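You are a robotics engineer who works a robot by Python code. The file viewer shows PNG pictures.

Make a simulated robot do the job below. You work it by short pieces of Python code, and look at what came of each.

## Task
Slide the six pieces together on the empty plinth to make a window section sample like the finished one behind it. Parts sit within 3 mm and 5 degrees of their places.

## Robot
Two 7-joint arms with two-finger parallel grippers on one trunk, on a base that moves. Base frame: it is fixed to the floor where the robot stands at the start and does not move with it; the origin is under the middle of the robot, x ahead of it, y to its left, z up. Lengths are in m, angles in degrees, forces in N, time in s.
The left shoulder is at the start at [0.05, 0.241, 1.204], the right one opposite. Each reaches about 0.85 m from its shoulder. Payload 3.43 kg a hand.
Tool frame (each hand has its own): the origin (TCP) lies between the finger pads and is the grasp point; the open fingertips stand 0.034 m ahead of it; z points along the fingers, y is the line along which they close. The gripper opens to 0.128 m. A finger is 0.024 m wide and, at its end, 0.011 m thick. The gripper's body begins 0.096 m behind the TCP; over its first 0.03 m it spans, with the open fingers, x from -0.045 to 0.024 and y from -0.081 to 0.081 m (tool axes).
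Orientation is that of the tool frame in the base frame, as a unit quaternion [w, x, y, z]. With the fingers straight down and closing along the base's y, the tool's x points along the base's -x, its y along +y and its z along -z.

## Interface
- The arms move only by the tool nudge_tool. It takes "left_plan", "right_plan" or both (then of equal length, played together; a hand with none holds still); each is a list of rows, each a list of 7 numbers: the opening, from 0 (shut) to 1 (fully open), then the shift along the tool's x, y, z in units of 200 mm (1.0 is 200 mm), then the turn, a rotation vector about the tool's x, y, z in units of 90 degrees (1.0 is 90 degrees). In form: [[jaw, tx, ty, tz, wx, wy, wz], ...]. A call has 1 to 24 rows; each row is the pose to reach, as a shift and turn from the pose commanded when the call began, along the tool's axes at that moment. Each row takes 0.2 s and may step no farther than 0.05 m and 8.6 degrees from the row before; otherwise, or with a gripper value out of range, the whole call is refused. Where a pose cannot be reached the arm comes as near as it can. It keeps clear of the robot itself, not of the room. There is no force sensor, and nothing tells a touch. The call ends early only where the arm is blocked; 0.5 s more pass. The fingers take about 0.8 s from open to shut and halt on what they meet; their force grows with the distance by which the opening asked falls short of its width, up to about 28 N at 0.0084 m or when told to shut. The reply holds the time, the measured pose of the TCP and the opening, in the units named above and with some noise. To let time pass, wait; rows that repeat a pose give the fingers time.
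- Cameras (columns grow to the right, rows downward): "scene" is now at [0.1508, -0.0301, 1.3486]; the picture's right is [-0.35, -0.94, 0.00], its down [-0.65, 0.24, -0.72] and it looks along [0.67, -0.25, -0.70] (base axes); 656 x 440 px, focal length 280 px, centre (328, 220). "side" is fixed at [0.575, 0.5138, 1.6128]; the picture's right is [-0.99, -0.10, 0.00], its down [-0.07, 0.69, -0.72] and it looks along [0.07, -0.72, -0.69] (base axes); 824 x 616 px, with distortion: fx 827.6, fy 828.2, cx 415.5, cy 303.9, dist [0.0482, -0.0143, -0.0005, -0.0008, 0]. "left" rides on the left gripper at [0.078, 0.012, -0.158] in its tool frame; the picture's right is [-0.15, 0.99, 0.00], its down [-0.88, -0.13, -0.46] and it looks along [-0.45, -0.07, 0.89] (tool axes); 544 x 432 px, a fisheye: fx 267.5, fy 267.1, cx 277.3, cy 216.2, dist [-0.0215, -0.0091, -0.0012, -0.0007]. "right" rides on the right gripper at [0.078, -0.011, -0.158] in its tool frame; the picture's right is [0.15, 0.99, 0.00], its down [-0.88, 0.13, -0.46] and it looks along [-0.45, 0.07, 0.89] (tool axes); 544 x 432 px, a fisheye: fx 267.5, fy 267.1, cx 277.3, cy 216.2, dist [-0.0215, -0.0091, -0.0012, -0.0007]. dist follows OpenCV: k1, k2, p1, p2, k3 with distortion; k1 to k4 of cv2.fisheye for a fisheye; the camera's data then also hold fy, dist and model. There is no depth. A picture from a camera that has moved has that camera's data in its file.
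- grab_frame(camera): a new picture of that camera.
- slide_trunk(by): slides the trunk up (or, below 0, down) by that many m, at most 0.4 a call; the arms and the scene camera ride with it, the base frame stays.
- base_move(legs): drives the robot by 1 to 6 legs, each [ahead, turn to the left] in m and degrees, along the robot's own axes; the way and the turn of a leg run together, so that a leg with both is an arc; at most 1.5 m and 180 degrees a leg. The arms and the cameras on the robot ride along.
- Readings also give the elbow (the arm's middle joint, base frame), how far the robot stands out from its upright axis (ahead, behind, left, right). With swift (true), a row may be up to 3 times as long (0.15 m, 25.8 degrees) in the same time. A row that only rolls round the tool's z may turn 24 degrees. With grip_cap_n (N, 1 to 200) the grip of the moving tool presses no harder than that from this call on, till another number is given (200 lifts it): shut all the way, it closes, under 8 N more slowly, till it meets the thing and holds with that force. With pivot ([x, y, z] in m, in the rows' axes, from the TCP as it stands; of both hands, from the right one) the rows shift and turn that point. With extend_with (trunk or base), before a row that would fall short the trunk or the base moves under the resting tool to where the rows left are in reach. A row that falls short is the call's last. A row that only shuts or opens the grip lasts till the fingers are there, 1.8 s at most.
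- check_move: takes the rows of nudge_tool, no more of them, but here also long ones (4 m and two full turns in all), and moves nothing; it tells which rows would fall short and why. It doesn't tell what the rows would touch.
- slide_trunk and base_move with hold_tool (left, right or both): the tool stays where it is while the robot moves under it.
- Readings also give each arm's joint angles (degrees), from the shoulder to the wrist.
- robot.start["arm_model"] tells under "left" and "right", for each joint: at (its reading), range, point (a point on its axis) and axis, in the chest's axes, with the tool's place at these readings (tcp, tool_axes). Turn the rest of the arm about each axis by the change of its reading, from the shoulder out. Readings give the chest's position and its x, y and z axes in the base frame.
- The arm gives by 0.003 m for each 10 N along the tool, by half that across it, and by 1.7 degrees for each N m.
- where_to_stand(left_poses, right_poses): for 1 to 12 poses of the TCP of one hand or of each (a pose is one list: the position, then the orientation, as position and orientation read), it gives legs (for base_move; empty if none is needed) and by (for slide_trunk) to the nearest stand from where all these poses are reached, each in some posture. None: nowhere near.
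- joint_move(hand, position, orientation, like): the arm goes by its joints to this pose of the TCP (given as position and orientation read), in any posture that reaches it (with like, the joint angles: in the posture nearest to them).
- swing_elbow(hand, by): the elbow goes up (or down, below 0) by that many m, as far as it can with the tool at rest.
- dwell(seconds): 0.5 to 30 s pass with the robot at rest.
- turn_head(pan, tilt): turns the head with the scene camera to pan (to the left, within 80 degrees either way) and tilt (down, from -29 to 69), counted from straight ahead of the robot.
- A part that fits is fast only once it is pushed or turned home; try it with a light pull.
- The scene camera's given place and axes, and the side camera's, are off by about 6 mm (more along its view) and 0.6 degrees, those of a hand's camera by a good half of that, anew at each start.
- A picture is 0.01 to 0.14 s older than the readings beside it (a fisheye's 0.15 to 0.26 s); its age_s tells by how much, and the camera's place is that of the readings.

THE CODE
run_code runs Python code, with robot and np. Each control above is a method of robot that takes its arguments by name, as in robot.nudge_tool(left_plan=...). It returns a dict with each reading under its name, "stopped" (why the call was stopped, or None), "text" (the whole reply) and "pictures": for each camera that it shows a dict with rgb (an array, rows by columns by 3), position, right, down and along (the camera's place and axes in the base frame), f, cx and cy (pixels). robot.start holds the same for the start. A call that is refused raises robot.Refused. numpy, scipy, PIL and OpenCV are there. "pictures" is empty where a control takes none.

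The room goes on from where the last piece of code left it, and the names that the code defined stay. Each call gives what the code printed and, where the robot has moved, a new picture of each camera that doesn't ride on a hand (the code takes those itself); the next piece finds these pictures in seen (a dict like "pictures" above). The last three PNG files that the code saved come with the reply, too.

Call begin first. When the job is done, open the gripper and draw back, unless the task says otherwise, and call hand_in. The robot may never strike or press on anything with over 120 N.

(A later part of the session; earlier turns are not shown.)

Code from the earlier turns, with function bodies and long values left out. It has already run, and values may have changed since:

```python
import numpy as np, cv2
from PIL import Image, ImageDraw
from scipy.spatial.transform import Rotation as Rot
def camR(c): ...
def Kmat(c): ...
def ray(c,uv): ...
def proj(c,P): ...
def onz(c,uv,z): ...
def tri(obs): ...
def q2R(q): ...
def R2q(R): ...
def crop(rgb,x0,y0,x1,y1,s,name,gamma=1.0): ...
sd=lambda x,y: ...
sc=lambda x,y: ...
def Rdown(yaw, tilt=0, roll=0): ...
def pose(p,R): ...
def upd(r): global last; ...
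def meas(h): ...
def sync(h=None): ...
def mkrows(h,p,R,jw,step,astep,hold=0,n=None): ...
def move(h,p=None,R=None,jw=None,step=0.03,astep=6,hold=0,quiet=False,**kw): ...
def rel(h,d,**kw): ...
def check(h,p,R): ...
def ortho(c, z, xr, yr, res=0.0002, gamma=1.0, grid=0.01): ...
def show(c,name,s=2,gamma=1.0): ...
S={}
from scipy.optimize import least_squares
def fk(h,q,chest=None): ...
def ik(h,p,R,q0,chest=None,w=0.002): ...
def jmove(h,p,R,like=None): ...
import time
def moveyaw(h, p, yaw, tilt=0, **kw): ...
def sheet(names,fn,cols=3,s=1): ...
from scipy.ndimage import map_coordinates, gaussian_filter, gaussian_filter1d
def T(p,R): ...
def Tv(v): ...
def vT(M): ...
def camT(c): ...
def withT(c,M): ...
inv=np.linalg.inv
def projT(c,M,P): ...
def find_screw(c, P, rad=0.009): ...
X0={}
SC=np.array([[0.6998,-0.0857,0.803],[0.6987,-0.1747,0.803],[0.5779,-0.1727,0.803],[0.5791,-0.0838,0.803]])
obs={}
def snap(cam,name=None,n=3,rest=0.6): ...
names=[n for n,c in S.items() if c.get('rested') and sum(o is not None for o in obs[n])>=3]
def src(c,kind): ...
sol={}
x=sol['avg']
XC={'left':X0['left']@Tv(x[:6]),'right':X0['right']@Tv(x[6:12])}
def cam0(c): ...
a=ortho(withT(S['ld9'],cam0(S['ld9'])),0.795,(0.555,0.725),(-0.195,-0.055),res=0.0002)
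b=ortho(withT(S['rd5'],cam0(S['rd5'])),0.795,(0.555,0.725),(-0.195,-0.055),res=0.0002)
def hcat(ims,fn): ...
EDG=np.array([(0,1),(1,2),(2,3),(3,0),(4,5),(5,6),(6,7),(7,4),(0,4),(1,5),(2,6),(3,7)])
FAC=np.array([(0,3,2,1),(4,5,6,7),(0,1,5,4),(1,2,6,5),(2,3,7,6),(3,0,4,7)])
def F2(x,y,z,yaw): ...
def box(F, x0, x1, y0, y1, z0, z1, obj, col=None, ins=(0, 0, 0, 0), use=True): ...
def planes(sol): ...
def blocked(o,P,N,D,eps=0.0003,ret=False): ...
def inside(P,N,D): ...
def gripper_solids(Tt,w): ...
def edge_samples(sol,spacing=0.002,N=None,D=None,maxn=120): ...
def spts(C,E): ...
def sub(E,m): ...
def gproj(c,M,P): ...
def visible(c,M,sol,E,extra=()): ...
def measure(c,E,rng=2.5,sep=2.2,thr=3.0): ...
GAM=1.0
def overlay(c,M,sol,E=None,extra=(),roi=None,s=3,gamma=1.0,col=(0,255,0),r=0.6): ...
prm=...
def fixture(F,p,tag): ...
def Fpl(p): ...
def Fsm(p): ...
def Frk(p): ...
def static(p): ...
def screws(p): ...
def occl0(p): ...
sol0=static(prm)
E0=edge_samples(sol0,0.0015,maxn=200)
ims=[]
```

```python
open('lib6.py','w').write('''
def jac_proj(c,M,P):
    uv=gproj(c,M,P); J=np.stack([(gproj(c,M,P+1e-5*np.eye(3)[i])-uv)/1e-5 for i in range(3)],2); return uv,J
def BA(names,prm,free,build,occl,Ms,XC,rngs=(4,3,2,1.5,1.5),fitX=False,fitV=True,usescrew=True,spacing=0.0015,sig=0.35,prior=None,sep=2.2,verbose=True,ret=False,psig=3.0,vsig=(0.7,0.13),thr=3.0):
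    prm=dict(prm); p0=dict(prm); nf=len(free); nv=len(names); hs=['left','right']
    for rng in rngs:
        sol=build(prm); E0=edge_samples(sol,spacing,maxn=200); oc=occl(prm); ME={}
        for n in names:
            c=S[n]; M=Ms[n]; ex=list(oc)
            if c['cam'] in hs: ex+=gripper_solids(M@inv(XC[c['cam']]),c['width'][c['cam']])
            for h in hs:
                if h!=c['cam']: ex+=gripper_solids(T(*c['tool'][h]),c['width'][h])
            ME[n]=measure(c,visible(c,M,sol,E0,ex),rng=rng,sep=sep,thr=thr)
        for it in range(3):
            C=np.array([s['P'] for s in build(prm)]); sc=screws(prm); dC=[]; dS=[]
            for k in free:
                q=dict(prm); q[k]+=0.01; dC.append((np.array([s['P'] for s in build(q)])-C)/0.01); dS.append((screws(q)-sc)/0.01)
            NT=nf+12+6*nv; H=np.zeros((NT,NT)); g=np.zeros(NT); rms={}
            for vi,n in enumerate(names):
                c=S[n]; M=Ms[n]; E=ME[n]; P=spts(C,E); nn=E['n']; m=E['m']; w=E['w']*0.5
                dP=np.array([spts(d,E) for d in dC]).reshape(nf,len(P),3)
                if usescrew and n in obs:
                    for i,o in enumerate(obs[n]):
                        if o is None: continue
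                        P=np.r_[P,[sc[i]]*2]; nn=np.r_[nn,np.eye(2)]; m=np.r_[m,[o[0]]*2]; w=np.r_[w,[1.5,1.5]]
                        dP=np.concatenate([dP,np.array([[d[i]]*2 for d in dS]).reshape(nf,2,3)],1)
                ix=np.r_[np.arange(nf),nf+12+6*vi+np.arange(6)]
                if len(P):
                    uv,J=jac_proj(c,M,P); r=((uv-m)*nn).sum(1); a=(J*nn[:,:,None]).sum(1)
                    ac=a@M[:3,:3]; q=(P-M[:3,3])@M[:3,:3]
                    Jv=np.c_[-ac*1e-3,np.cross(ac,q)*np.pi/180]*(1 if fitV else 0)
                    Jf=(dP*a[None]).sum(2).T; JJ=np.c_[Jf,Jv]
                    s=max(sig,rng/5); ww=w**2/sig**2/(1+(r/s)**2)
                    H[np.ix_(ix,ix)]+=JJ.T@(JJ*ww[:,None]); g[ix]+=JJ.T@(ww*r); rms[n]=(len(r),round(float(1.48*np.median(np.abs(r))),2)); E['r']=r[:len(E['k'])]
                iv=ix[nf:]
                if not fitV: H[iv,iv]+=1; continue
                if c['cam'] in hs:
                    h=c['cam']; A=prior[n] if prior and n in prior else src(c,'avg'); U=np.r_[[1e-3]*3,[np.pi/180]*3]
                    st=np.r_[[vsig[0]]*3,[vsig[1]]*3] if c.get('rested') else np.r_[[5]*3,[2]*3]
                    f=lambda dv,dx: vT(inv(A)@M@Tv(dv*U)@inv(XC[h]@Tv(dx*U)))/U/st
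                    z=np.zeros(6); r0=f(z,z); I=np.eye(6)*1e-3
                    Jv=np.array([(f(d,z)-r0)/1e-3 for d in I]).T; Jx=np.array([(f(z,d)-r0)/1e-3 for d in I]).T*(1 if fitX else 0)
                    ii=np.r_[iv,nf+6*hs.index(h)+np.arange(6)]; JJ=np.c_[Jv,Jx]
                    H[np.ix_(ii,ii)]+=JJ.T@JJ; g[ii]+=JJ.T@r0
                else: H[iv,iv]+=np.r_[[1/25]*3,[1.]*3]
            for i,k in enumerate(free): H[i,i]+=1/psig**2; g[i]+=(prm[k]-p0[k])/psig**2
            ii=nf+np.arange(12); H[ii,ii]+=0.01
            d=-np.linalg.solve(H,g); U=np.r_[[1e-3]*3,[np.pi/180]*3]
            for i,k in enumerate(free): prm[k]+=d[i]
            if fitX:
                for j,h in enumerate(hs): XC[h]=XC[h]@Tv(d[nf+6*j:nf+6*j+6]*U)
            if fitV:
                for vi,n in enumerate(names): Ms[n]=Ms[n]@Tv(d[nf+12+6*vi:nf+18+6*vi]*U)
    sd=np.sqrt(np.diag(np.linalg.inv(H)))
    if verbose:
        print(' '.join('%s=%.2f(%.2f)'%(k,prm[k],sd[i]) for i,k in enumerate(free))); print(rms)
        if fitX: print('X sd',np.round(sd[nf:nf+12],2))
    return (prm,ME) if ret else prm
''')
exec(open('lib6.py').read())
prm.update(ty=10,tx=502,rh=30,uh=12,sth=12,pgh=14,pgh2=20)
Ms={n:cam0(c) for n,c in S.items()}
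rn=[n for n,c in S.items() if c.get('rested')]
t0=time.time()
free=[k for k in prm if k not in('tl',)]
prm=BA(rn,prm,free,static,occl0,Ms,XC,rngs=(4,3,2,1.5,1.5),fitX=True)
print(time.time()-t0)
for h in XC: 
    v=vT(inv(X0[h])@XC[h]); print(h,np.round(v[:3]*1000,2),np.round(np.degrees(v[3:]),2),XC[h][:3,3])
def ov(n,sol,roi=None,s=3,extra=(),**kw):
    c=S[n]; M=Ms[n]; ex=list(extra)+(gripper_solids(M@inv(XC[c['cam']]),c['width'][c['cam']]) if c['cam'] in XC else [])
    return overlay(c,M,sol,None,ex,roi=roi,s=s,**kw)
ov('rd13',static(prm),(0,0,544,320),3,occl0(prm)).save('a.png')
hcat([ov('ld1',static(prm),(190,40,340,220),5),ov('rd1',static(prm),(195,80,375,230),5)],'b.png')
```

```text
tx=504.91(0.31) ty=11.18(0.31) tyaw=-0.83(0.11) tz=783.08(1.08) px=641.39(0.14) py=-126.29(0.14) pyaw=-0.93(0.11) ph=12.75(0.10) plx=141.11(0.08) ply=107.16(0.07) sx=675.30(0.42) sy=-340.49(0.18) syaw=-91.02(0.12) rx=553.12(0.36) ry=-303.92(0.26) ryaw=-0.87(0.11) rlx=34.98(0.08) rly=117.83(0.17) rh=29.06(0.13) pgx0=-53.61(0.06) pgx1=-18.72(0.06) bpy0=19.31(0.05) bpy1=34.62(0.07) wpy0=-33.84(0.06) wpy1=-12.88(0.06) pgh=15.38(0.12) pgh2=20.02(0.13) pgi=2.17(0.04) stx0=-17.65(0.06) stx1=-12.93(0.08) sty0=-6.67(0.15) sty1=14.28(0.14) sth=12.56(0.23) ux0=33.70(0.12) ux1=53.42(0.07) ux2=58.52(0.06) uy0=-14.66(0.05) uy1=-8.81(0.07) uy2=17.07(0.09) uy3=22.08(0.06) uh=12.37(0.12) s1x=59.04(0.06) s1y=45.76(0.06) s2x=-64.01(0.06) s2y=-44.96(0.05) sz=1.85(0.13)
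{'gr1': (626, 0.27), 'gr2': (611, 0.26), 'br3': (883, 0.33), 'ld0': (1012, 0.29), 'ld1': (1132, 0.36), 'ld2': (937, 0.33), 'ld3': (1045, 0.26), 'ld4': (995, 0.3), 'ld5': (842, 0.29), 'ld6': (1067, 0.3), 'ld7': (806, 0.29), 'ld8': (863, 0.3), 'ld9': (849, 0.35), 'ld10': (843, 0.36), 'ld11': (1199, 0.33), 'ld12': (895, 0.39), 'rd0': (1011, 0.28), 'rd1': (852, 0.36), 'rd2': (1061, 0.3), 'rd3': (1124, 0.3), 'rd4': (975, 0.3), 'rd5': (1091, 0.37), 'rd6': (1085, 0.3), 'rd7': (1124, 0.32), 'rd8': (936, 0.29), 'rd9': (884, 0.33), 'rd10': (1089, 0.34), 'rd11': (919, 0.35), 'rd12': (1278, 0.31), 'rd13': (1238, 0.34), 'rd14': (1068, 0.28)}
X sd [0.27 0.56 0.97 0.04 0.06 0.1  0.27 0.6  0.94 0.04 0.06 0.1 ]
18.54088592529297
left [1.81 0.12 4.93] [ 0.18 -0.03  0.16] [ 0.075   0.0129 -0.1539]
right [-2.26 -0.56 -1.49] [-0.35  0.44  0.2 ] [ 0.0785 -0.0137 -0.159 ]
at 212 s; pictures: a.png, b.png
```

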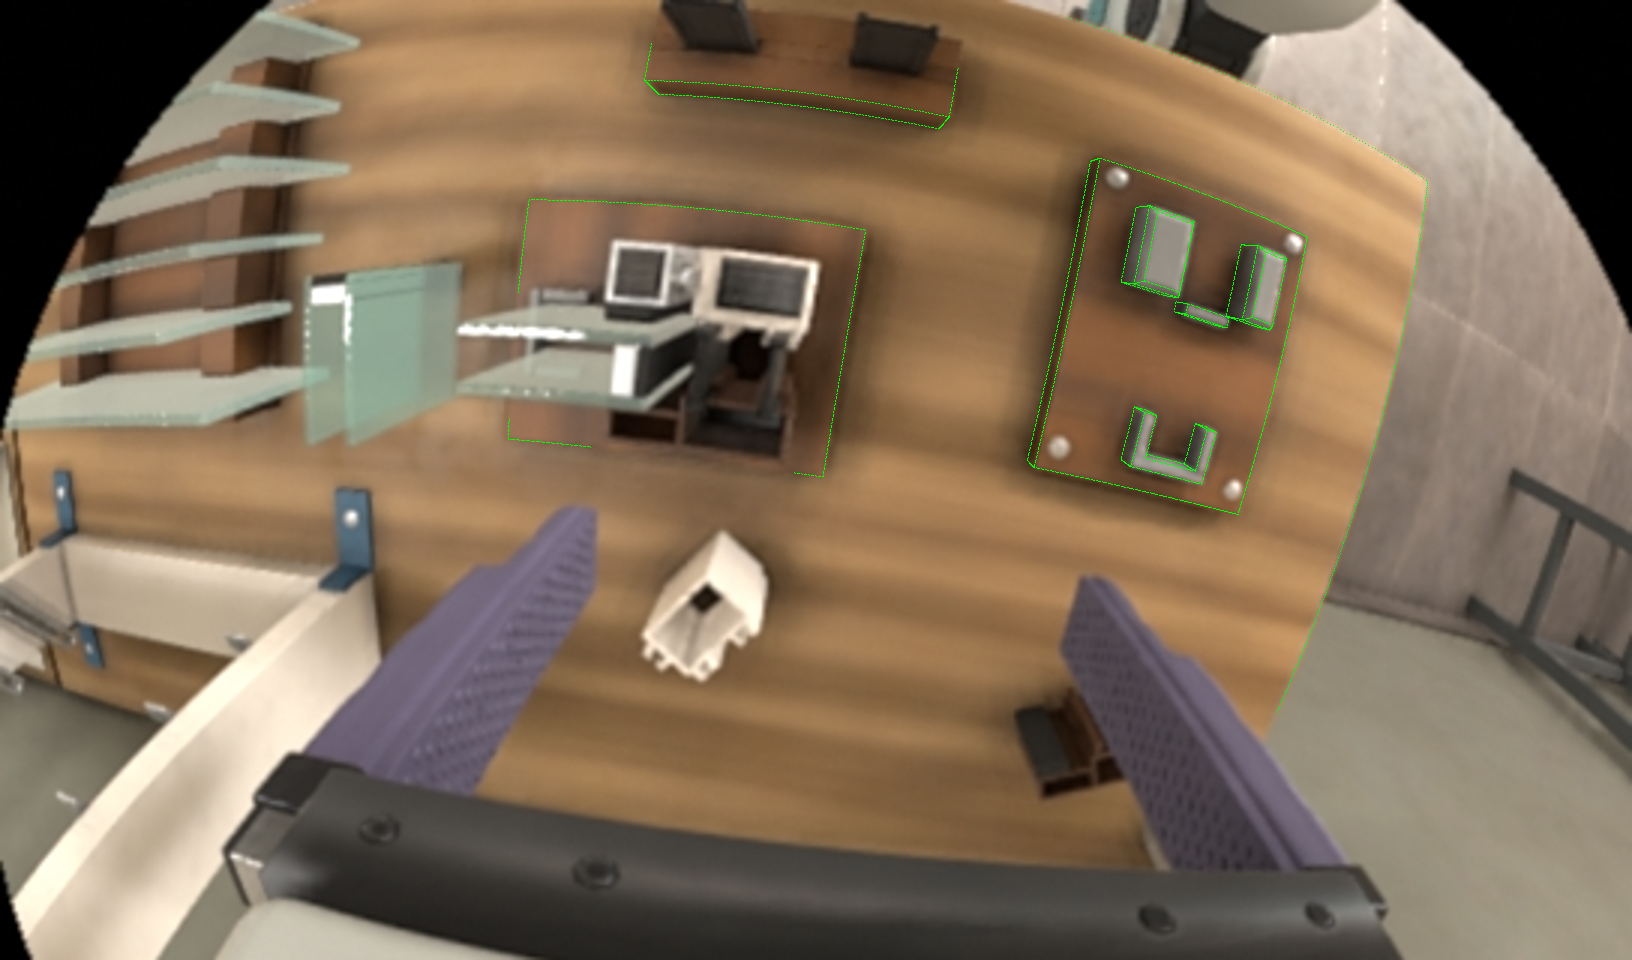

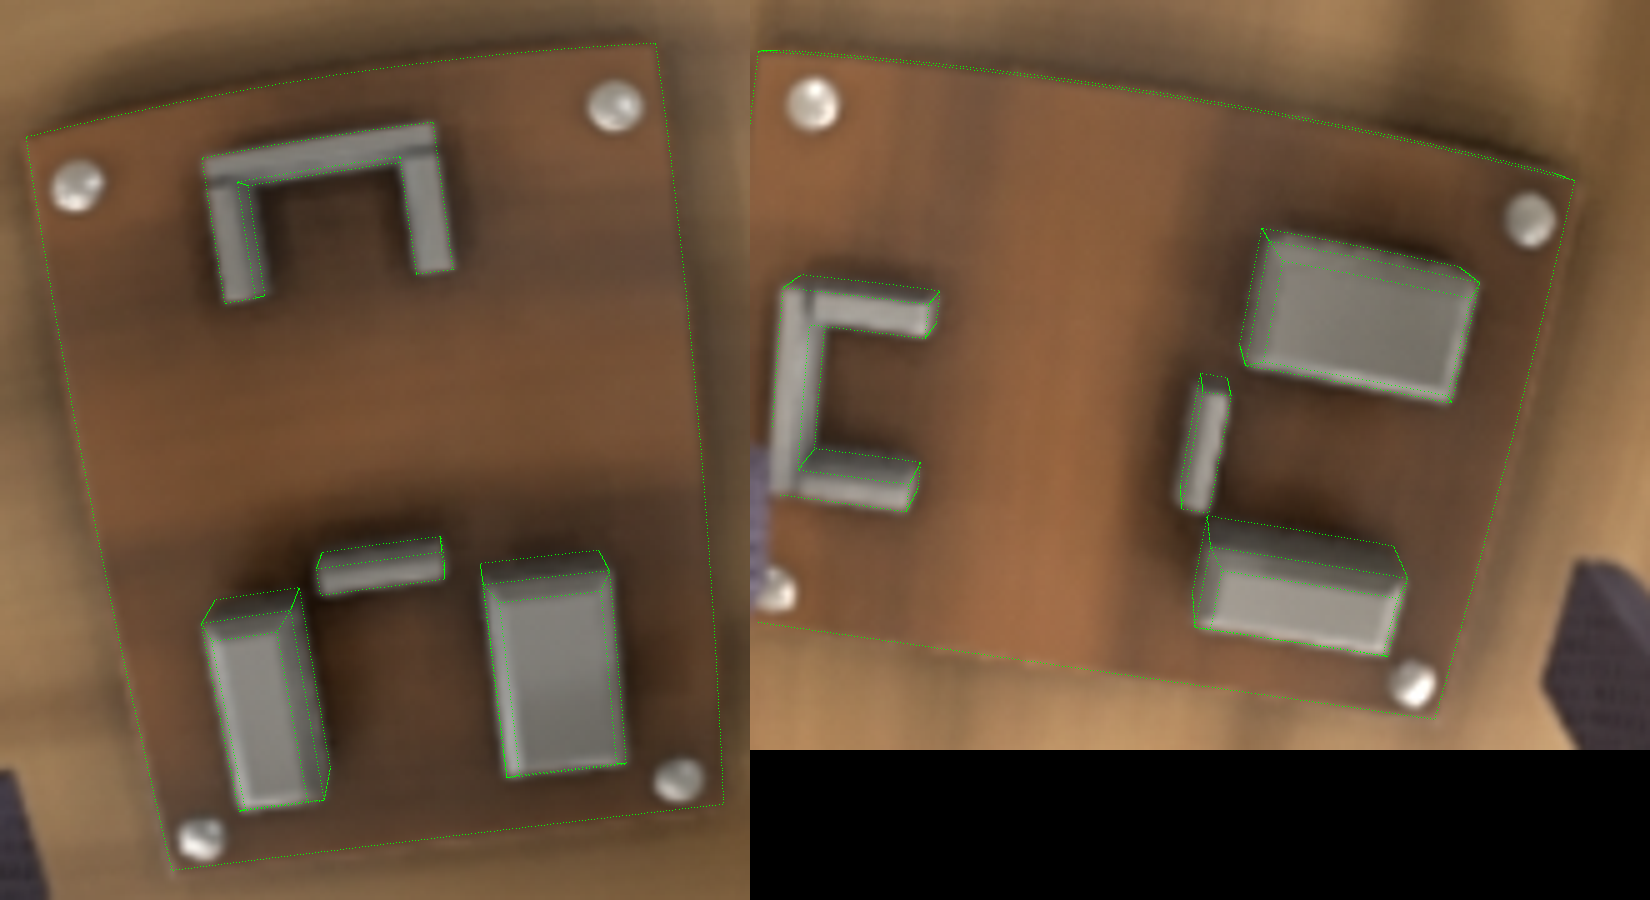

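```python
def toolpose(n): return Ms[n]@inv(XC[S[n]['cam']])
def dpose(A,B): # A relative to B, world axes, mm / deg
    return np.r_[(A[:3,3]-B[:3,3])*1000,Rot.from_matrix(A[:3,:3]@B[:3,:3].T).as_rotvec(degrees=True)]
np.set_printoptions(precision=2)
for h in('left','right'):
    nn=[n for n in rn if S[n]['cam']==h]
    for kind in('cmd','meas','cam','fk'):
        D=np.array([dpose(toolpose(n),src(S[n],kind)) for n in nn]); print(h,kind,D.mean(0),D.std(0))
    for n in nn: print('  ',n,S[n]['cmd'][h][0].round(3).tolist(),dpose(toolpose(n),src(S[n],'cmd')))
np.set_printoptions(precision=4)
ims=[]
for n in('ld9','rd10'):
    c=S[n]; X=XC[c['cam']]; I=np.eye(4)
    sol=[box(I,-12,12,64,75,-10,34,'f'),box(I,-12,12,-75,-64,-10,34,'f')]
    ims.append(hcat([overlay(c,X,sol,roi=(140,150,220,260),s=8,gamma=0.7),overlay(c,X,sol,roi=(340,150,420,260),s=8,gamma=0.7)],None))
ims[0].save('a.png'); ims[1].save('b.png')
```

```text
left cmd [-0.11 -1.42  1.74 -0.15  0.01  0.08] [1.03 0.75 0.48 0.12 0.18 0.1 ]
left meas [-0.26 -0.17  0.28 -0.09 -0.01 -0.01] [0.93 0.58 0.77 0.09 0.1  0.09]
left cam [-0.52  0.1  -0.38 -0.09 -0.    0.01] [0.99 0.58 0.75 0.06 0.13 0.07]
left fk [ 0.04 -0.13  0.45 -0.07 -0.   -0.01] [1.06 0.77 0.93 0.05 0.1  0.05]
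   gr1 [0.78, -0.03, 0.94] [-1.92 -1.69  2.26 -0.2   0.36  0.11]
   gr2 [0.8, -0.03, 0.93] [-1.87 -1.13  1.86 -0.28  0.38  0.15]
   br3 [0.755, -0.11, 0.95] [ 0.21 -1.34  1.42 -0.14  0.15  0.09]
   ld0 [0.6, -0.125, 0.93] [ 1.02  0.2   1.53 -0.28  0.06  0.22]
   ld1 [0.6, -0.125, 0.87] [ 1.93 -1.43  2.   -0.19  0.09  0.19]
   ld2 [0.63, -0.14, 0.93] [ 0.6  -0.76  1.01  0.08 -0.11  0.2 ]
   ld3 [0.62, -0.1, 0.95] [ 1.11 -1.89  1.72 -0.1  -0.05  0.08]
   ld4 [0.63, -0.1, 0.93] [ 0.3  -2.7   2.38 -0.01  0.09  0.02]
   ld5 [0.63, -0.11, 0.86] [ 0.82 -3.13  2.7  -0.08  0.11  0.05]
   ld6 [0.63, -0.14, 0.94] [-0.29 -1.03  1.49 -0.07 -0.21  0.03]
   ld7 [0.65, -0.11, 0.93] [-0.24 -1.48  1.83 -0.01  0.05  0.07]
   ld8 [0.66, -0.13, 0.93] [-0.65 -1.4   1.78 -0.09 -0.13  0.05]
   ld9 [0.66, -0.13, 0.86] [-0.99 -1.44  2.04 -0.11 -0.06  0.07]
   ld10 [0.66, -0.13, 0.95] [-0.61 -1.72  1.43 -0.35 -0.12  0.15]
   ld11 [0.64, -0.125, 0.94] [-0.19 -0.93  1.65 -0.31 -0.13 -0.03]
   ld12 [0.66, -0.12, 1.0] [-1.   -0.8   0.7  -0.33 -0.28 -0.23]
right cmd [ 0.52  0.01  1.06 -0.05 -0.14  0.03] [0.49 0.92 0.98 0.12 0.13 0.13]
right meas [ 0.08 -0.21  0.23 -0.06 -0.03  0.01] [0.75 0.89 0.64 0.1  0.07 0.09]
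right cam [ 0.73  0.25 -0.15 -0.06 -0.08 -0.01] [0.77 0.59 0.71 0.05 0.05 0.06]
right fk [ 0.11  0.05 -0.32 -0.09 -0.06  0.01] [0.55 0.75 0.8  0.08 0.04 0.06]
   rd0 [0.63, -0.1, 0.93] [ 0.4   0.96  2.14  0.   -0.03  0.09]
   rd1 [0.63, -0.11, 0.86] [ 1.14  0.58  3.34 -0.04 -0.02  0.06]
   rd2 [0.63, -0.15, 0.94] [ 1.12 -0.12  0.9  -0.02 -0.37  0.11]
   rd3 [0.62, -0.1, 0.95] [ 0.82 -0.39  1.17  0.   -0.28 -0.16]
   rd4 [0.6, -0.125, 0.93] [ 1.21  0.45  1.48 -0.21 -0.09  0.04]
   rd5 [0.6, -0.125, 0.87] [ 0.7   0.7   1.42 -0.13 -0.01  0.02]
   rd6 [0.63, -0.14, 0.94] [ 0.25  0.26  1.37 -0.13 -0.05  0.05]
   rd7 [0.63, -0.12, 1.0] [ 0.23 -0.4   0.47  0.04 -0.46  0.2 ]
   rd8 [0.65, -0.11, 0.93] [ 0.15 -0.98  0.9  -0.09 -0.04  0.12]
   rd9 [0.66, -0.13, 0.93] [ 0.28 -0.83  1.01 -0.02 -0.24  0.21]
   rd10 [0.66, -0.13, 0.86] [ 0.07 -1.8   2.02  0.04 -0.16  0.24]
   rd11 [0.66, -0.13, 0.95] [-0.11 -0.16  0.02  0.06 -0.11 -0.08]
   rd12 [0.64, -0.125, 0.94] [ 0.52 -1.03  0.7  -0.36 -0.13 -0.1 ]
   rd13 [0.72, -0.27, 0.97] [-0.34  1.05 -0.74  0.1  -0.06 -0.13]
   rd14 [0.62, -0.28, 0.96] [ 1.3   1.81 -0.3   0.08 -0.12 -0.16]
at 212 s; pictures: a.png, b.png
```

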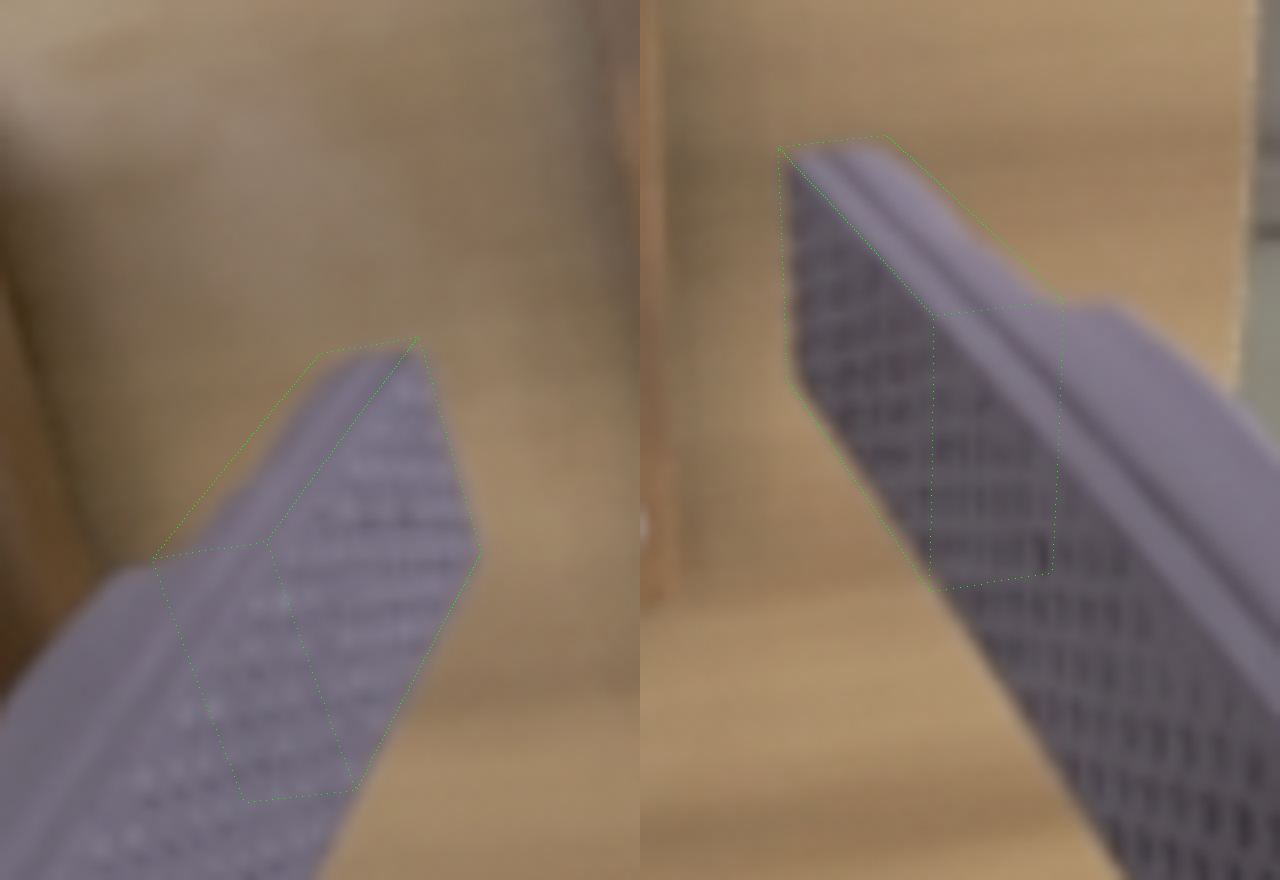

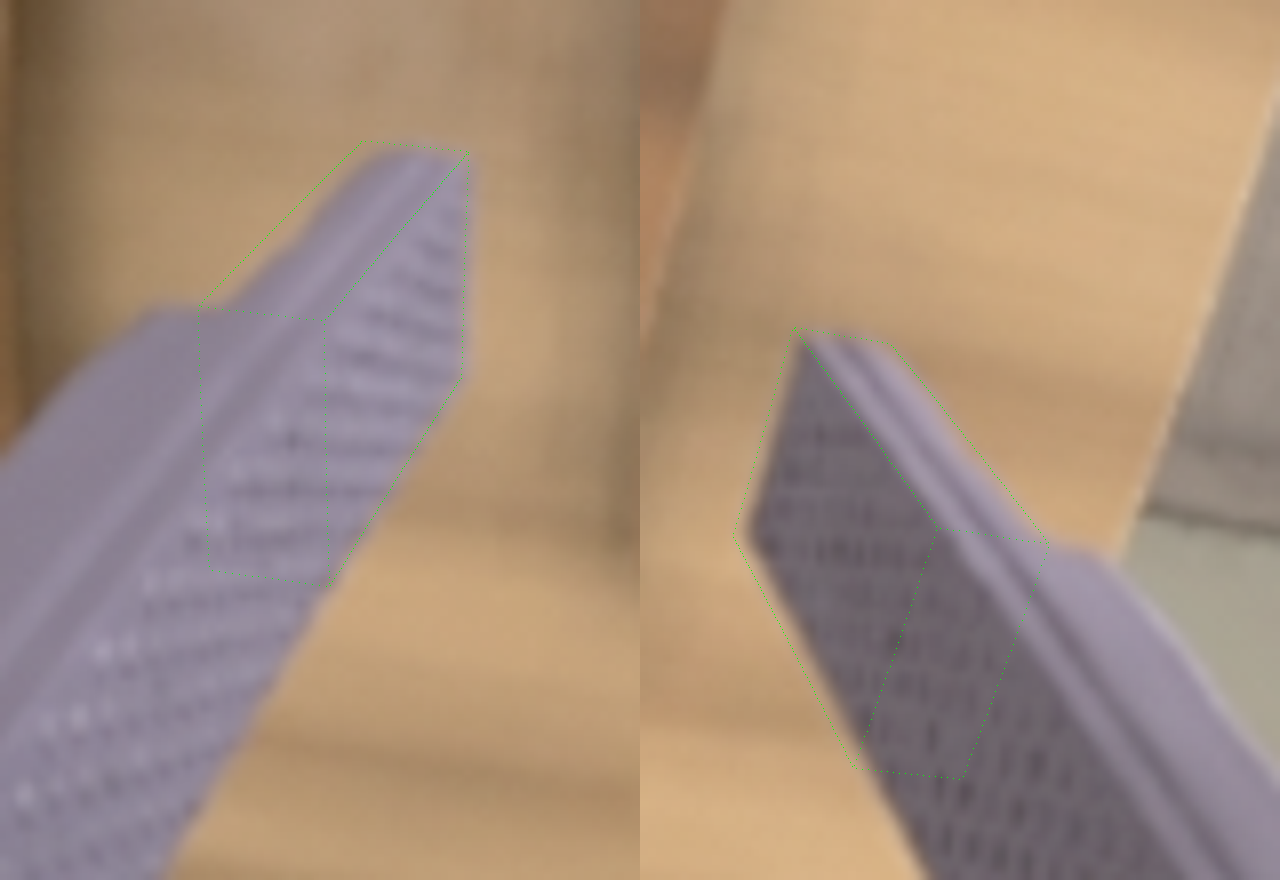

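```python
free=list(prm)
prm=BA(rn,prm,free,static,occl0,Ms,XC,rngs=(2,1.5,1.5,1.5),fitX=True,psig=10)
for h in XC: 
    v=vT(inv(X0[h])@XC[h]); print(h,np.round(v[:3]*1000,2),np.round(np.degrees(v[3:]),2),XC[h][:3,3])
np.set_printoptions(precision=2)
for h in('left','right'):
    nn=[n for n in rn if S[n]['cam']==h]
    for kind in('cmd','meas','cam','fk'):
        D=np.array([dpose(toolpose(n),src(S[n],kind)) for n in nn]); print(h,kind,D.mean(0),D.std(0))
    for n in nn: print('  ',n,S[n]['cmd'][h][0].round(3).tolist(),dpose(toolpose(n),src(S[n],'cmd')))
np.set_printoptions(precision=4)
ims=[]
for n in('ld9','rd10'):
    c=S[n]; X=XC[c['cam']]; I=np.eye(4)
    sol=[box(I,-12,12,64,75,-10,34,'f'),box(I,-12,12,-75,-64,-10,34,'f')]
    ims+=[overlay(c,X,sol,roi=(150,160,210,240),s=7,gamma=0.7),overlay(c,X,sol,roi=(345,160,405,240),s=7,gamma=0.7)]
hcat(ims,'a.png')
```

```text
tx=503.08(0.40) ty=13.11(0.41) tyaw=-0.86(0.11) tz=782.29(1.17) tl=451.14(0.83) px=641.35(0.14) py=-126.29(0.14) pyaw=-0.96(0.11) ph=13.11(0.10) plx=142.87(0.27) ply=108.47(0.20) sx=675.62(0.44) sy=-343.27(0.42) syaw=-91.03(0.12) rx=551.86(0.40) ry=-306.22(0.41) ryaw=-0.88(0.12) rlx=35.36(0.10) rly=119.34(0.27) rh=29.58(0.15) pgx0=-54.16(0.11) pgx1=-18.86(0.06) bpy0=19.48(0.06) bpy1=34.95(0.08) wpy0=-34.32(0.08) wpy1=-12.93(0.05) pgh=15.69(0.12) pgh2=18.28(0.16) pgi=2.82(0.03) stx0=-17.88(0.06) stx1=-13.02(0.08) sty0=-6.76(0.15) sty1=14.48(0.15) sth=12.74(0.22) ux0=34.14(0.14) ux1=54.12(0.12) ux2=59.25(0.12) uy0=-14.83(0.06) uy1=-8.88(0.07) uy2=17.81(0.09) uy3=22.37(0.07) uh=12.61(0.13) s1x=59.78(0.12) s1y=46.36(0.10) s2x=-64.81(0.13) s2y=-45.51(0.10) sz=1.92(0.13)
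{'gr1': (603, 0.27), 'gr2': (614, 0.27), 'br3': (884, 0.29), 'ld0': (1101, 0.27), 'ld1': (1229, 0.33), 'ld2': (970, 0.36), 'ld3': (1103, 0.24), 'ld4': (1011, 0.29), 'ld5': (926, 0.26), 'ld6': (1127, 0.31), 'ld7': (966, 0.27), 'ld8': (961, 0.26), 'ld9': (1008, 0.34), 'ld10': (922, 0.33), 'ld11': (1212, 0.29), 'ld12': (901, 0.4), 'rd0': (976, 0.27), 'rd1': (895, 0.32), 'rd2': (1086, 0.28), 'rd3': (1159, 0.29), 'rd4': (1070, 0.28), 'rd5': (1175, 0.3), 'rd6': (997, 0.31), 'rd7': (1088, 0.32), 'rd8': (962, 0.29), 'rd9': (1027, 0.31), 'rd10': (1190, 0.28), 'rd11': (1075, 0.31), 'rd12': (1334, 0.29), 'rd13': (1234, 0.29), 'rd14': (1111, 0.25)}
X sd [0.28 0.59 1.11 0.04 0.06 0.1  0.27 0.64 1.08 0.04 0.07 0.1 ]
left [1.8  1.18 1.72] [ 0.27 -0.05  0.17] [ 0.0755  0.0129 -0.1573]
right [-2.45  0.46 -4.74] [-0.32  0.42  0.21] [ 0.0791 -0.0139 -0.1624]
left cmd [ 0.05 -1.24  1.75 -0.15 -0.01  0.08] [0.66 0.75 0.42 0.13 0.15 0.1 ]
left meas [-0.1   0.01  0.3  -0.08 -0.04 -0.01] [0.67 0.61 0.65 0.07 0.06 0.09]
left cam [-0.36  0.27 -0.36 -0.08 -0.02  0.01] [0.71 0.52 0.66 0.06 0.09 0.07]
left fk [ 0.2   0.04  0.47 -0.07 -0.03 -0.01] [0.72 0.67 0.81 0.06 0.08 0.05]
   gr1 [0.78, -0.03, 0.94] [-0.68 -0.77  2.69 -0.16  0.24  0.11]
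   gr2 [0.8, -0.03, 0.93] [-0.45 -0.23  2.23 -0.25  0.21  0.15]
   br3 [0.755, -0.11, 0.95] [ 0.94 -1.27  1.33 -0.16  0.03  0.11]
   ld0 [0.6, -0.125, 0.93] [ 0.52  0.17  1.57 -0.3   0.12  0.22]
   ld1 [0.6, -0.125, 0.87] [ 1.51 -1.43  1.25 -0.22  0.16  0.18]
   ld2 [0.63, -0.14, 0.93] [ 0.45 -1.05  1.13  0.05 -0.11  0.2 ]
   ld3 [0.62, -0.1, 0.95] [ 0.71 -1.47  1.92 -0.1  -0.03  0.08]
   ld4 [0.63, -0.1, 0.93] [-0.01 -2.42  2.44  0.04  0.09  0.02]
   ld5 [0.63, -0.11, 0.86] [ 0.51 -3.1   1.86 -0.    0.1   0.06]
   ld6 [0.63, -0.14, 0.94] [-0.56 -1.38  1.67 -0.07 -0.2   0.02]
   ld7 [0.65, -0.11, 0.93] [-0.29 -1.25  1.91  0.03  0.01  0.08]
   ld8 [0.66, -0.13, 0.93] [-0.34 -1.16  1.8  -0.13 -0.14  0.04]
   ld9 [0.66, -0.13, 0.86] [-0.83 -1.47  1.26 -0.08 -0.08  0.07]
   ld10 [0.66, -0.13, 0.95] [-0.31 -1.62  1.74 -0.38 -0.15  0.14]
   ld11 [0.64, -0.125, 0.94] [ 0.36 -0.83  1.77 -0.3  -0.11 -0.03]
   ld12 [0.66, -0.12, 1.0] [-0.68 -0.58  1.48 -0.33 -0.3  -0.23]
right cmd [ 0.35 -0.16  1.05 -0.05 -0.15  0.03] [0.33 0.67 0.76 0.12 0.14 0.13]
right meas [-0.09 -0.38  0.23 -0.07 -0.03  0.01] [0.63 0.62 0.58 0.1  0.07 0.08]
right cam [ 0.57  0.08 -0.16 -0.07 -0.08 -0.01] [0.79 0.53 0.63 0.05 0.05 0.05]
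right fk [-0.05 -0.11 -0.33 -0.1  -0.06  0.01] [0.44 0.95 0.57 0.08 0.05 0.06]
   rd0 [0.63, -0.1, 0.93] [-0.01  1.02  2.21 -0.   -0.03  0.1 ]
   rd1 [0.63, -0.11, 0.86] [ 0.77  0.41  2.51 -0.03 -0.02  0.07]
   rd2 [0.63, -0.15, 0.94] [ 0.6  -0.27  0.86 -0.03 -0.42  0.12]
   rd3 [0.62, -0.1, 0.95] [ 0.56 -0.31  1.46 -0.02 -0.29 -0.16]
   rd4 [0.6, -0.125, 0.93] [ 1.    0.34  1.49 -0.22 -0.08  0.04]
   rd5 [0.6, -0.125, 0.87] [ 0.52  0.57  0.71 -0.13  0.02  0.02]
   rd6 [0.63, -0.14, 0.94] [ 0.35  0.31  1.63 -0.17 -0.07  0.04]
   rd7 [0.63, -0.12, 1.0] [-0.07 -0.52  1.34  0.02 -0.46  0.19]
   rd8 [0.65, -0.11, 0.93] [-0.   -0.84  0.89 -0.1  -0.01  0.12]
   rd9 [0.66, -0.13, 0.93] [ 0.37 -0.68  0.97 -0.02 -0.18  0.2 ]
   rd10 [0.66, -0.13, 0.86] [ 0.02 -1.66  1.16  0.04 -0.12  0.23]
   rd11 [0.66, -0.13, 0.95] [-0.04  0.2   0.3   0.06 -0.11 -0.08]
   rd12 [0.64, -0.125, 0.94] [ 0.39 -0.85  0.9  -0.37 -0.24 -0.12]
   rd13 [0.72, -0.27, 0.97] [ 0.12 -0.4  -0.35  0.08 -0.1  -0.12]
   rd14 [0.62, -0.28, 0.96] [ 0.74  0.24 -0.25  0.08 -0.1  -0.15]
at 212 s; pictures: a.png
```

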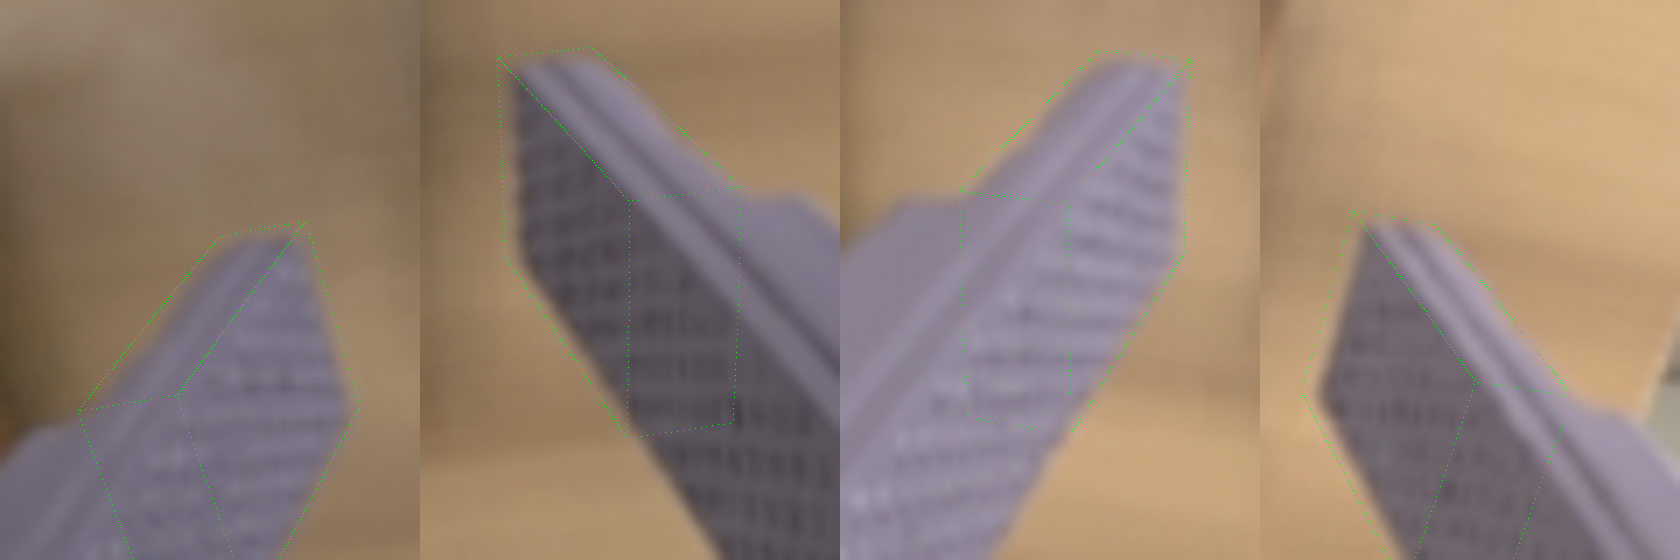

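```python
moveyaw('right',[0.72,-0.2,0.97],0,quiet=True)
for i,j in enumerate((1.0,0.6,0.3,0.08)):
    move('right',jw=j,hold=3,quiet=True); snap('right','rf%d'%i); print(last['right_width'])
move('right',jw=1,quiet=True)
moveyaw('right',[0.56,-0.42,1.03],30,quiet=True)
moveyaw('left',[0.72,-0.2,0.97],0,quiet=True)
for i,j in enumerate((1.0,0.6,0.3,0.08)):
    move('left',jw=j,hold=3,quiet=True); snap('left','lf%d'%i); print(last['left_width'])
move('left',jw=1,quiet=True)
def fingers(X,w,p):
    I=np.eye(4); h=w*500+p[0]
    return [box(I,-12+p[1],12-p[1],h,h+11,-60,34,'f'),box(I,-12+p[1],12-p[1],-h-11,-h,-60,34,'f')]
for h in('left','right'):
    X=XC[h].copy(); x=np.zeros(5)
    for rng in(3,2,1.5):
        data=[]
        Xn=X.copy(); Xn[:3,3]+=x[:3]/1000
        for i in range(4):
            c=S[h[0]+'f%d'%i]; w=c['width'][h]; sol=fingers(X,w,x[3:]); E=edge_samples(sol,0.001)
            C=np.array([s['P'] for s in sol]); P=spts(C,E)
            inner=np.abs(np.abs(P[:,1])-(w/2+x[3]/1000))<1e-5; tip=P[:,2]>0.0339
            keep=(inner&tip&(np.abs(P[:,0])<0.009))|(inner&(P[:,0]<-0.011)&(P[:,2]>0.0)&(P[:,2]<0.03))|(tip&(P[:,0]>0.011)&(np.abs(P[:,1])<w/2+0.007)&(np.abs(P[:,1])>w/2+0.002))
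            V=measure(c,visible(c,Xn,sol,sub(E,keep)),rng=rng,sep=0); data.append((c,w,V))
        def f(x):
            Xn=X.copy(); Xn[:3,3]+=x[:3]/1000; r=[]
            for c,w,V in data:
                C=np.array([s['P'] for s in fingers(X,w,x[3:])]); r.append(((projT(c,Xn,spts(C,V))-V['m'])*V['n']).sum(1))
            return np.concatenate(r)
        s=least_squares(f,x,loss='cauchy',f_scale=0.3); x=s.x
    print(h,x,np.median(np.abs(s.fun)),len(s.fun))
    Xn=X.copy(); Xn[:3,3]+=x[:3]/1000
    hcat([overlay(S[h[0]+'f%d'%i],Xn,fingers(X,S[h[0]+'f%d'%i]['width'][h],x[3:]),roi=r,s=6,gamma=0.7) for i,r in((2,(220,160,340,260)),(3,(230,160,330,260)))],h+'.png')
    globals()['dX'+h]=x
```

```text
0.128
0.0767
0.0386
0.0109
0.1281
0.0768
0.0389
0.0096
left [-0.2366 -0.4081  3.0333  0.3732  0.3432] 0.1526531902202084 367
right [-0.6411 -0.5179  3.2669  0.3538  0.3682] 0.16365563085153897 369
at 238 s; pictures: scene, side, left.png, right.png
```

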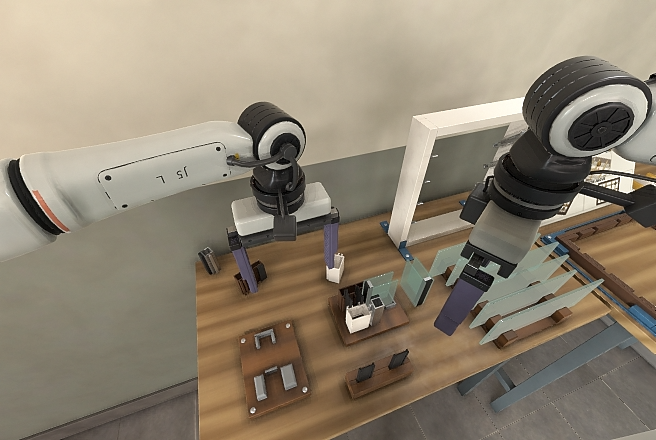

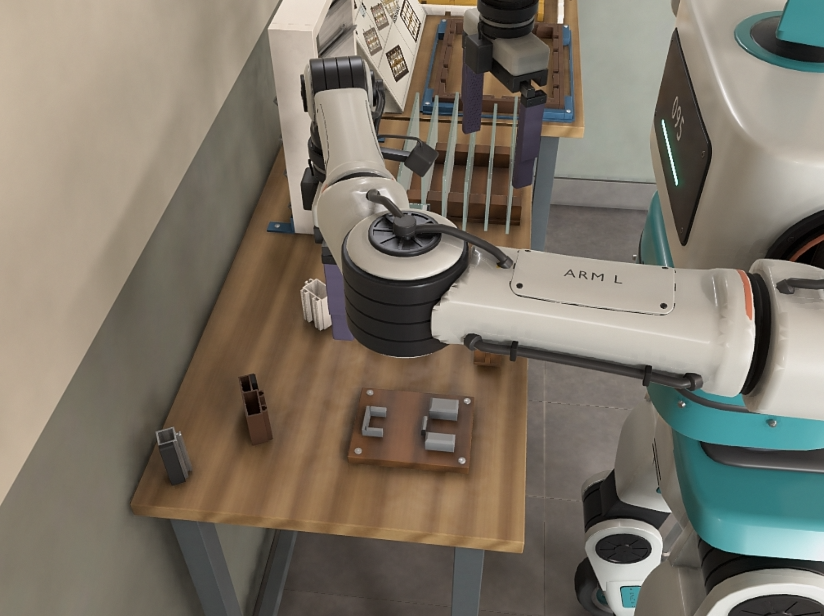

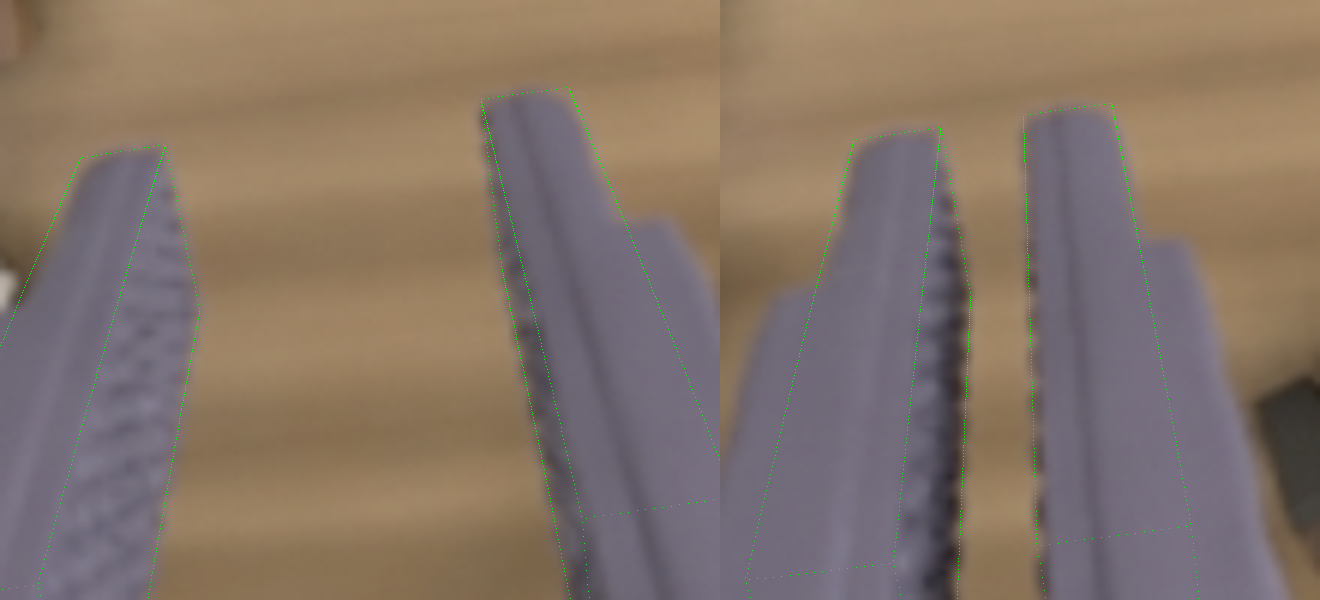

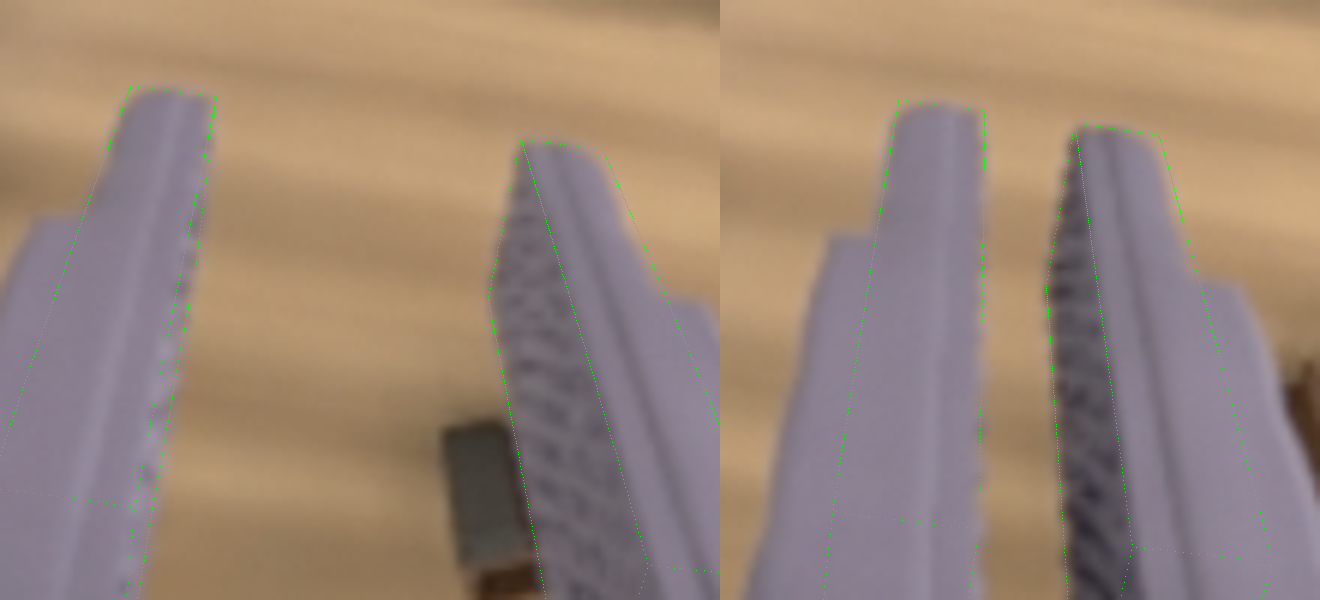

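```python
def setgam(g):
    global GAM; GAM=g
    for c in S.values(): c.pop('f32',None)
for G in(1.0,1.6,2.2):
  setgam(G)
  for h in('left','right'):
    X=XC[h].copy(); x=globals()['dX'+h].copy()
    for rng in(2,1.5):
        data=[]
        Xn=X.copy(); Xn[:3,3]+=x[:3]/1000
        for i in range(4):
            c=S[h[0]+'f%d'%i]; w=c['width'][h]; sol=fingers(X,w,x[3:]); E=edge_samples(sol,0.001)
            C=np.array([s['P'] for s in sol]); P=spts(C,E)
            inner=np.abs(np.abs(P[:,1])-(w/2+x[3]/1000))<1e-5; tip=P[:,2]>0.0339
            keep=(inner&tip&(np.abs(P[:,0])<0.009))|(inner&(P[:,0]<-0.011)&(P[:,2]>0.0)&(P[:,2]<0.03))|(tip&(P[:,0]>0.011)&(np.abs(P[:,1])<w/2+0.007)&(np.abs(P[:,1])>w/2+0.002))
            V=measure(c,visible(c,Xn,sol,sub(E,keep)),rng=rng,sep=0); data.append((c,w,V))
        s=least_squares(f,x,loss='cauchy',f_scale=0.3); x=s.x
    print(G,h,x,np.median(np.abs(s.fun)),len(s.fun))
for h in XC: XC[h][:3,3]+=np.r_[globals()['dX'+h][:2]*0.7,3.1]/1000
for n in Ms: Ms[n][2,3]-=0.0031
prm['tz']-=3.1
for G in(2.2,1.6,1.0):
    setgam(G); M2={k:v.copy() for k,v in Ms.items()}
    p2=BA(rn,prm,free,static,occl0,M2,XC,rngs=(1.5,1.5),psig=10,thr=2)
```

```text
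1.0 left [-0.2473 -0.4076  3.0389  0.3666  0.3412] 0.1599220048942473 367
1.0 right [-0.6288 -0.519   3.2465  0.3583  0.3654] 0.162787568180981 369
1.6 left [-0.3423 -0.3916  3.2982  0.2658  0.3194] 0.13766744449936186 364
1.6 right [-0.6878 -0.4633  3.2712  0.2882  0.3473] 0.14245689451897867 367
2.2 left [-0.4636 -0.3616  3.4968  0.1451  0.3246] 0.16624265330421248 356
2.2 right [-0.7071 -0.4205  3.2277  0.2363  0.3427] 0.13994992255900698 359
tx=503.30(0.24) ty=13.36(0.26) tyaw=-0.90(0.03) tz=779.16(0.43) tl=450.47(0.61) px=641.35(0.14) py=-125.93(0.14) pyaw=-0.98(0.03) ph=14.07(0.16) plx=142.21(0.19) ply=108.21(0.15) sx=675.74(0.18) sy=-342.64(0.30) syaw=-90.95(0.07) rx=552.20(0.20) ry=-305.81(0.28) ryaw=-0.76(0.07) rlx=35.19(0.12) rly=119.09(0.26) rh=30.38(0.24) pgx0=-53.67(0.09) pgx1=-18.98(0.07) bpy0=19.42(0.06) bpy1=34.33(0.07) wpy0=-34.23(0.07) wpy1=-13.42(0.06) pgh=15.41(0.16) pgh2=18.35(0.17) pgi=2.61(0.03) stx0=-17.37(0.07) stx1=-13.89(0.08) sty0=-6.50(0.31) sty1=13.81(0.42) sth=12.78(0.23) ux0=34.24(0.19) ux1=54.41(0.11) ux2=58.90(0.09) uy0=-14.75(0.06) uy1=-9.49(0.08) uy2=17.98(0.08) uy3=21.81(0.07) uh=12.38(0.14) s1x=59.70(0.10) s1y=45.96(0.08) s2x=-64.52(0.10) s2y=-45.64(0.08) sz=1.85(0.15)
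{'gr1': (587, 0.29), 'gr2': (606, 0.26), 'br3': (868, 0.35), 'ld0': (1000, 0.26), 'ld1': (1116, 0.29), 'ld2': (932, 0.32), 'ld3': (1060, 0.23), 'ld4': (957, 0.28), 'ld5': (799, 0.26), 'ld6': (1051, 0.31), 'ld7': (903, 0.25), 'ld8': (889, 0.3), 'ld9': (945, 0.32), 'ld10': (837, 0.3), 'ld11': (1137, 0.34), 'ld12': (833, 0.39), 'rd0': (960, 0.26), 'rd1': (712, 0.24), 'rd2': (1065, 0.25), 'rd3': (1131, 0.29), 'rd4': (1014, 0.28), 'rd5': (1072, 0.29), 'rd6': (963, 0.29), 'rd7': (1094, 0.29), 'rd8': (940, 0.3), 'rd9': (992, 0.29), 'rd10': (1166, 0.28), 'rd11': (1057, 0.32), 'rd12': (1328, 0.32), 'rd13': (1147, 0.28), 'rd14': (1062, 0.28)}
tx=503.43(0.24) ty=13.12(0.26) tyaw=-0.88(0.03) tz=779.51(0.41) tl=450.31(0.59) px=641.44(0.14) py=-126.09(0.14) pyaw=-0.96(0.03) ph=13.62(0.12) plx=142.38(0.19) ply=108.23(0.14) sx=675.74(0.18) sy=-342.70(0.29) syaw=-90.99(0.05) rx=552.22(0.20) ry=-305.80(0.27) ryaw=-0.84(0.06) rlx=35.24(0.10) rly=119.03(0.23) rh=29.97(0.17) pgx0=-53.83(0.08) pgx1=-18.93(0.05) bpy0=19.45(0.05) bpy1=34.56(0.07) wpy0=-34.23(0.06) wpy1=-13.19(0.05) pgh=15.45(0.13) pgh2=18.12(0.16) pgi=2.72(0.03) stx0=-17.58(0.06) stx1=-13.58(0.08) sty0=-6.53(0.25) sty1=14.05(0.34) sth=12.86(0.21) ux0=34.15(0.17) ux1=54.22(0.10) ux2=59.00(0.09) uy0=-14.78(0.06) uy1=-9.22(0.08) uy2=17.95(0.08) uy3=22.03(0.06) uh=12.47(0.13) s1x=59.67(0.09) s1y=46.09(0.08) s2x=-64.58(0.09) s2y=-45.53(0.07) sz=1.90(0.14)
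{'gr1': (637, 0.27), 'gr2': (619, 0.27), 'br3': (902, 0.32), 'ld0': (1098, 0.28), 'ld1': (1215, 0.34), 'ld2': (1007, 0.37), 'ld3': (1146, 0.24), 'ld4': (1088, 0.28), 'ld5': (902, 0.27), 'ld6': (1152, 0.33), 'ld7': (1006, 0.28), 'ld8': (1021, 0.29), 'ld9': (1025, 0.36), 'ld10': (995, 0.33), 'ld11': (1276, 0.31), 'ld12': (920, 0.42), 'rd0': (975, 0.26), 'rd1': (744, 0.23), 'rd2': (1047, 0.26), 'rd3': (1188, 0.29), 'rd4': (1069, 0.29), 'rd5': (1175, 0.3), 'rd6': (1004, 0.29), 'rd7': (1103, 0.3), 'rd8': (1031, 0.29), 'rd9': (1041, 0.29), 'rd10': (1197, 0.28), 'rd11': (1096, 0.3), 'rd12': (1405, 0.31), 'rd13': (1221, 0.29), 'rd14': (1055, 0.27)}
tx=503.60(0.24) ty=12.80(0.25) tyaw=-0.86(0.03) tz=779.94(0.41) tl=450.07(0.58) px=641.55(0.14) py=-126.28(0.14) pyaw=-0.96(0.03) ph=13.07(0.10) plx=142.53(0.18) ply=108.21(0.14) sx=675.75(0.17) sy=-342.76(0.28) syaw=-91.03(0.05) rx=552.27(0.19) ry=-305.77(0.26) ryaw=-0.89(0.05) rlx=35.27(0.08) rly=119.02(0.22) rh=29.53(0.14) pgx0=-54.04(0.08) pgx1=-18.84(0.05) bpy0=19.44(0.05) bpy1=34.85(0.06) wpy0=-34.24(0.06) wpy1=-12.90(0.04) pgh=15.62(0.11) pgh2=17.94(0.15) pgi=2.86(0.03) stx0=-17.83(0.06) stx1=-13.00(0.08) sty0=-6.76(0.15) sty1=14.42(0.14) sth=12.87(0.21) ux0=34.08(0.16) ux1=54.02(0.10) ux2=59.11(0.09) uy0=-14.81(0.06) uy1=-8.86(0.07) uy2=17.93(0.08) uy3=22.31(0.06) uh=12.58(0.12) s1x=59.63(0.09) s1y=46.24(0.08) s2x=-64.65(0.09) s2y=-45.41(0.07) sz=1.94(0.13)
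{'gr1': (652, 0.32), 'gr2': (630, 0.27), 'br3': (921, 0.3), 'ld0': (1199, 0.28), 'ld1': (1251, 0.33), 'ld2': (1017, 0.36), 'ld3': (1198, 0.25), 'ld4': (1117, 0.29), 'ld5': (943, 0.28), 'ld6': (1283, 0.33), 'ld7': (1046, 0.28), 'ld8': (1082, 0.26), 'ld9': (1064, 0.35), 'ld10': (1017, 0.35), 'ld11': (1371, 0.3), 'ld12': (1022, 0.39), 'rd0': (1063, 0.27), 'rd1': (953, 0.31), 'rd2': (1058, 0.28), 'rd3': (1210, 0.29), 'rd4': (1113, 0.28), 'rd5': (1192, 0.3), 'rd6': (1081, 0.32), 'rd7': (1119, 0.32), 'rd8': (1043, 0.28), 'rd9': (1157, 0.31), 'rd10': (1212, 0.29), 'rd11': (1133, 0.32), 'rd12': (1452, 0.29), 'rd13': (1259, 0.29), 'rd14': (1101, 0.27)}
at 238 s; pictures: none, as the robot has not moved
```

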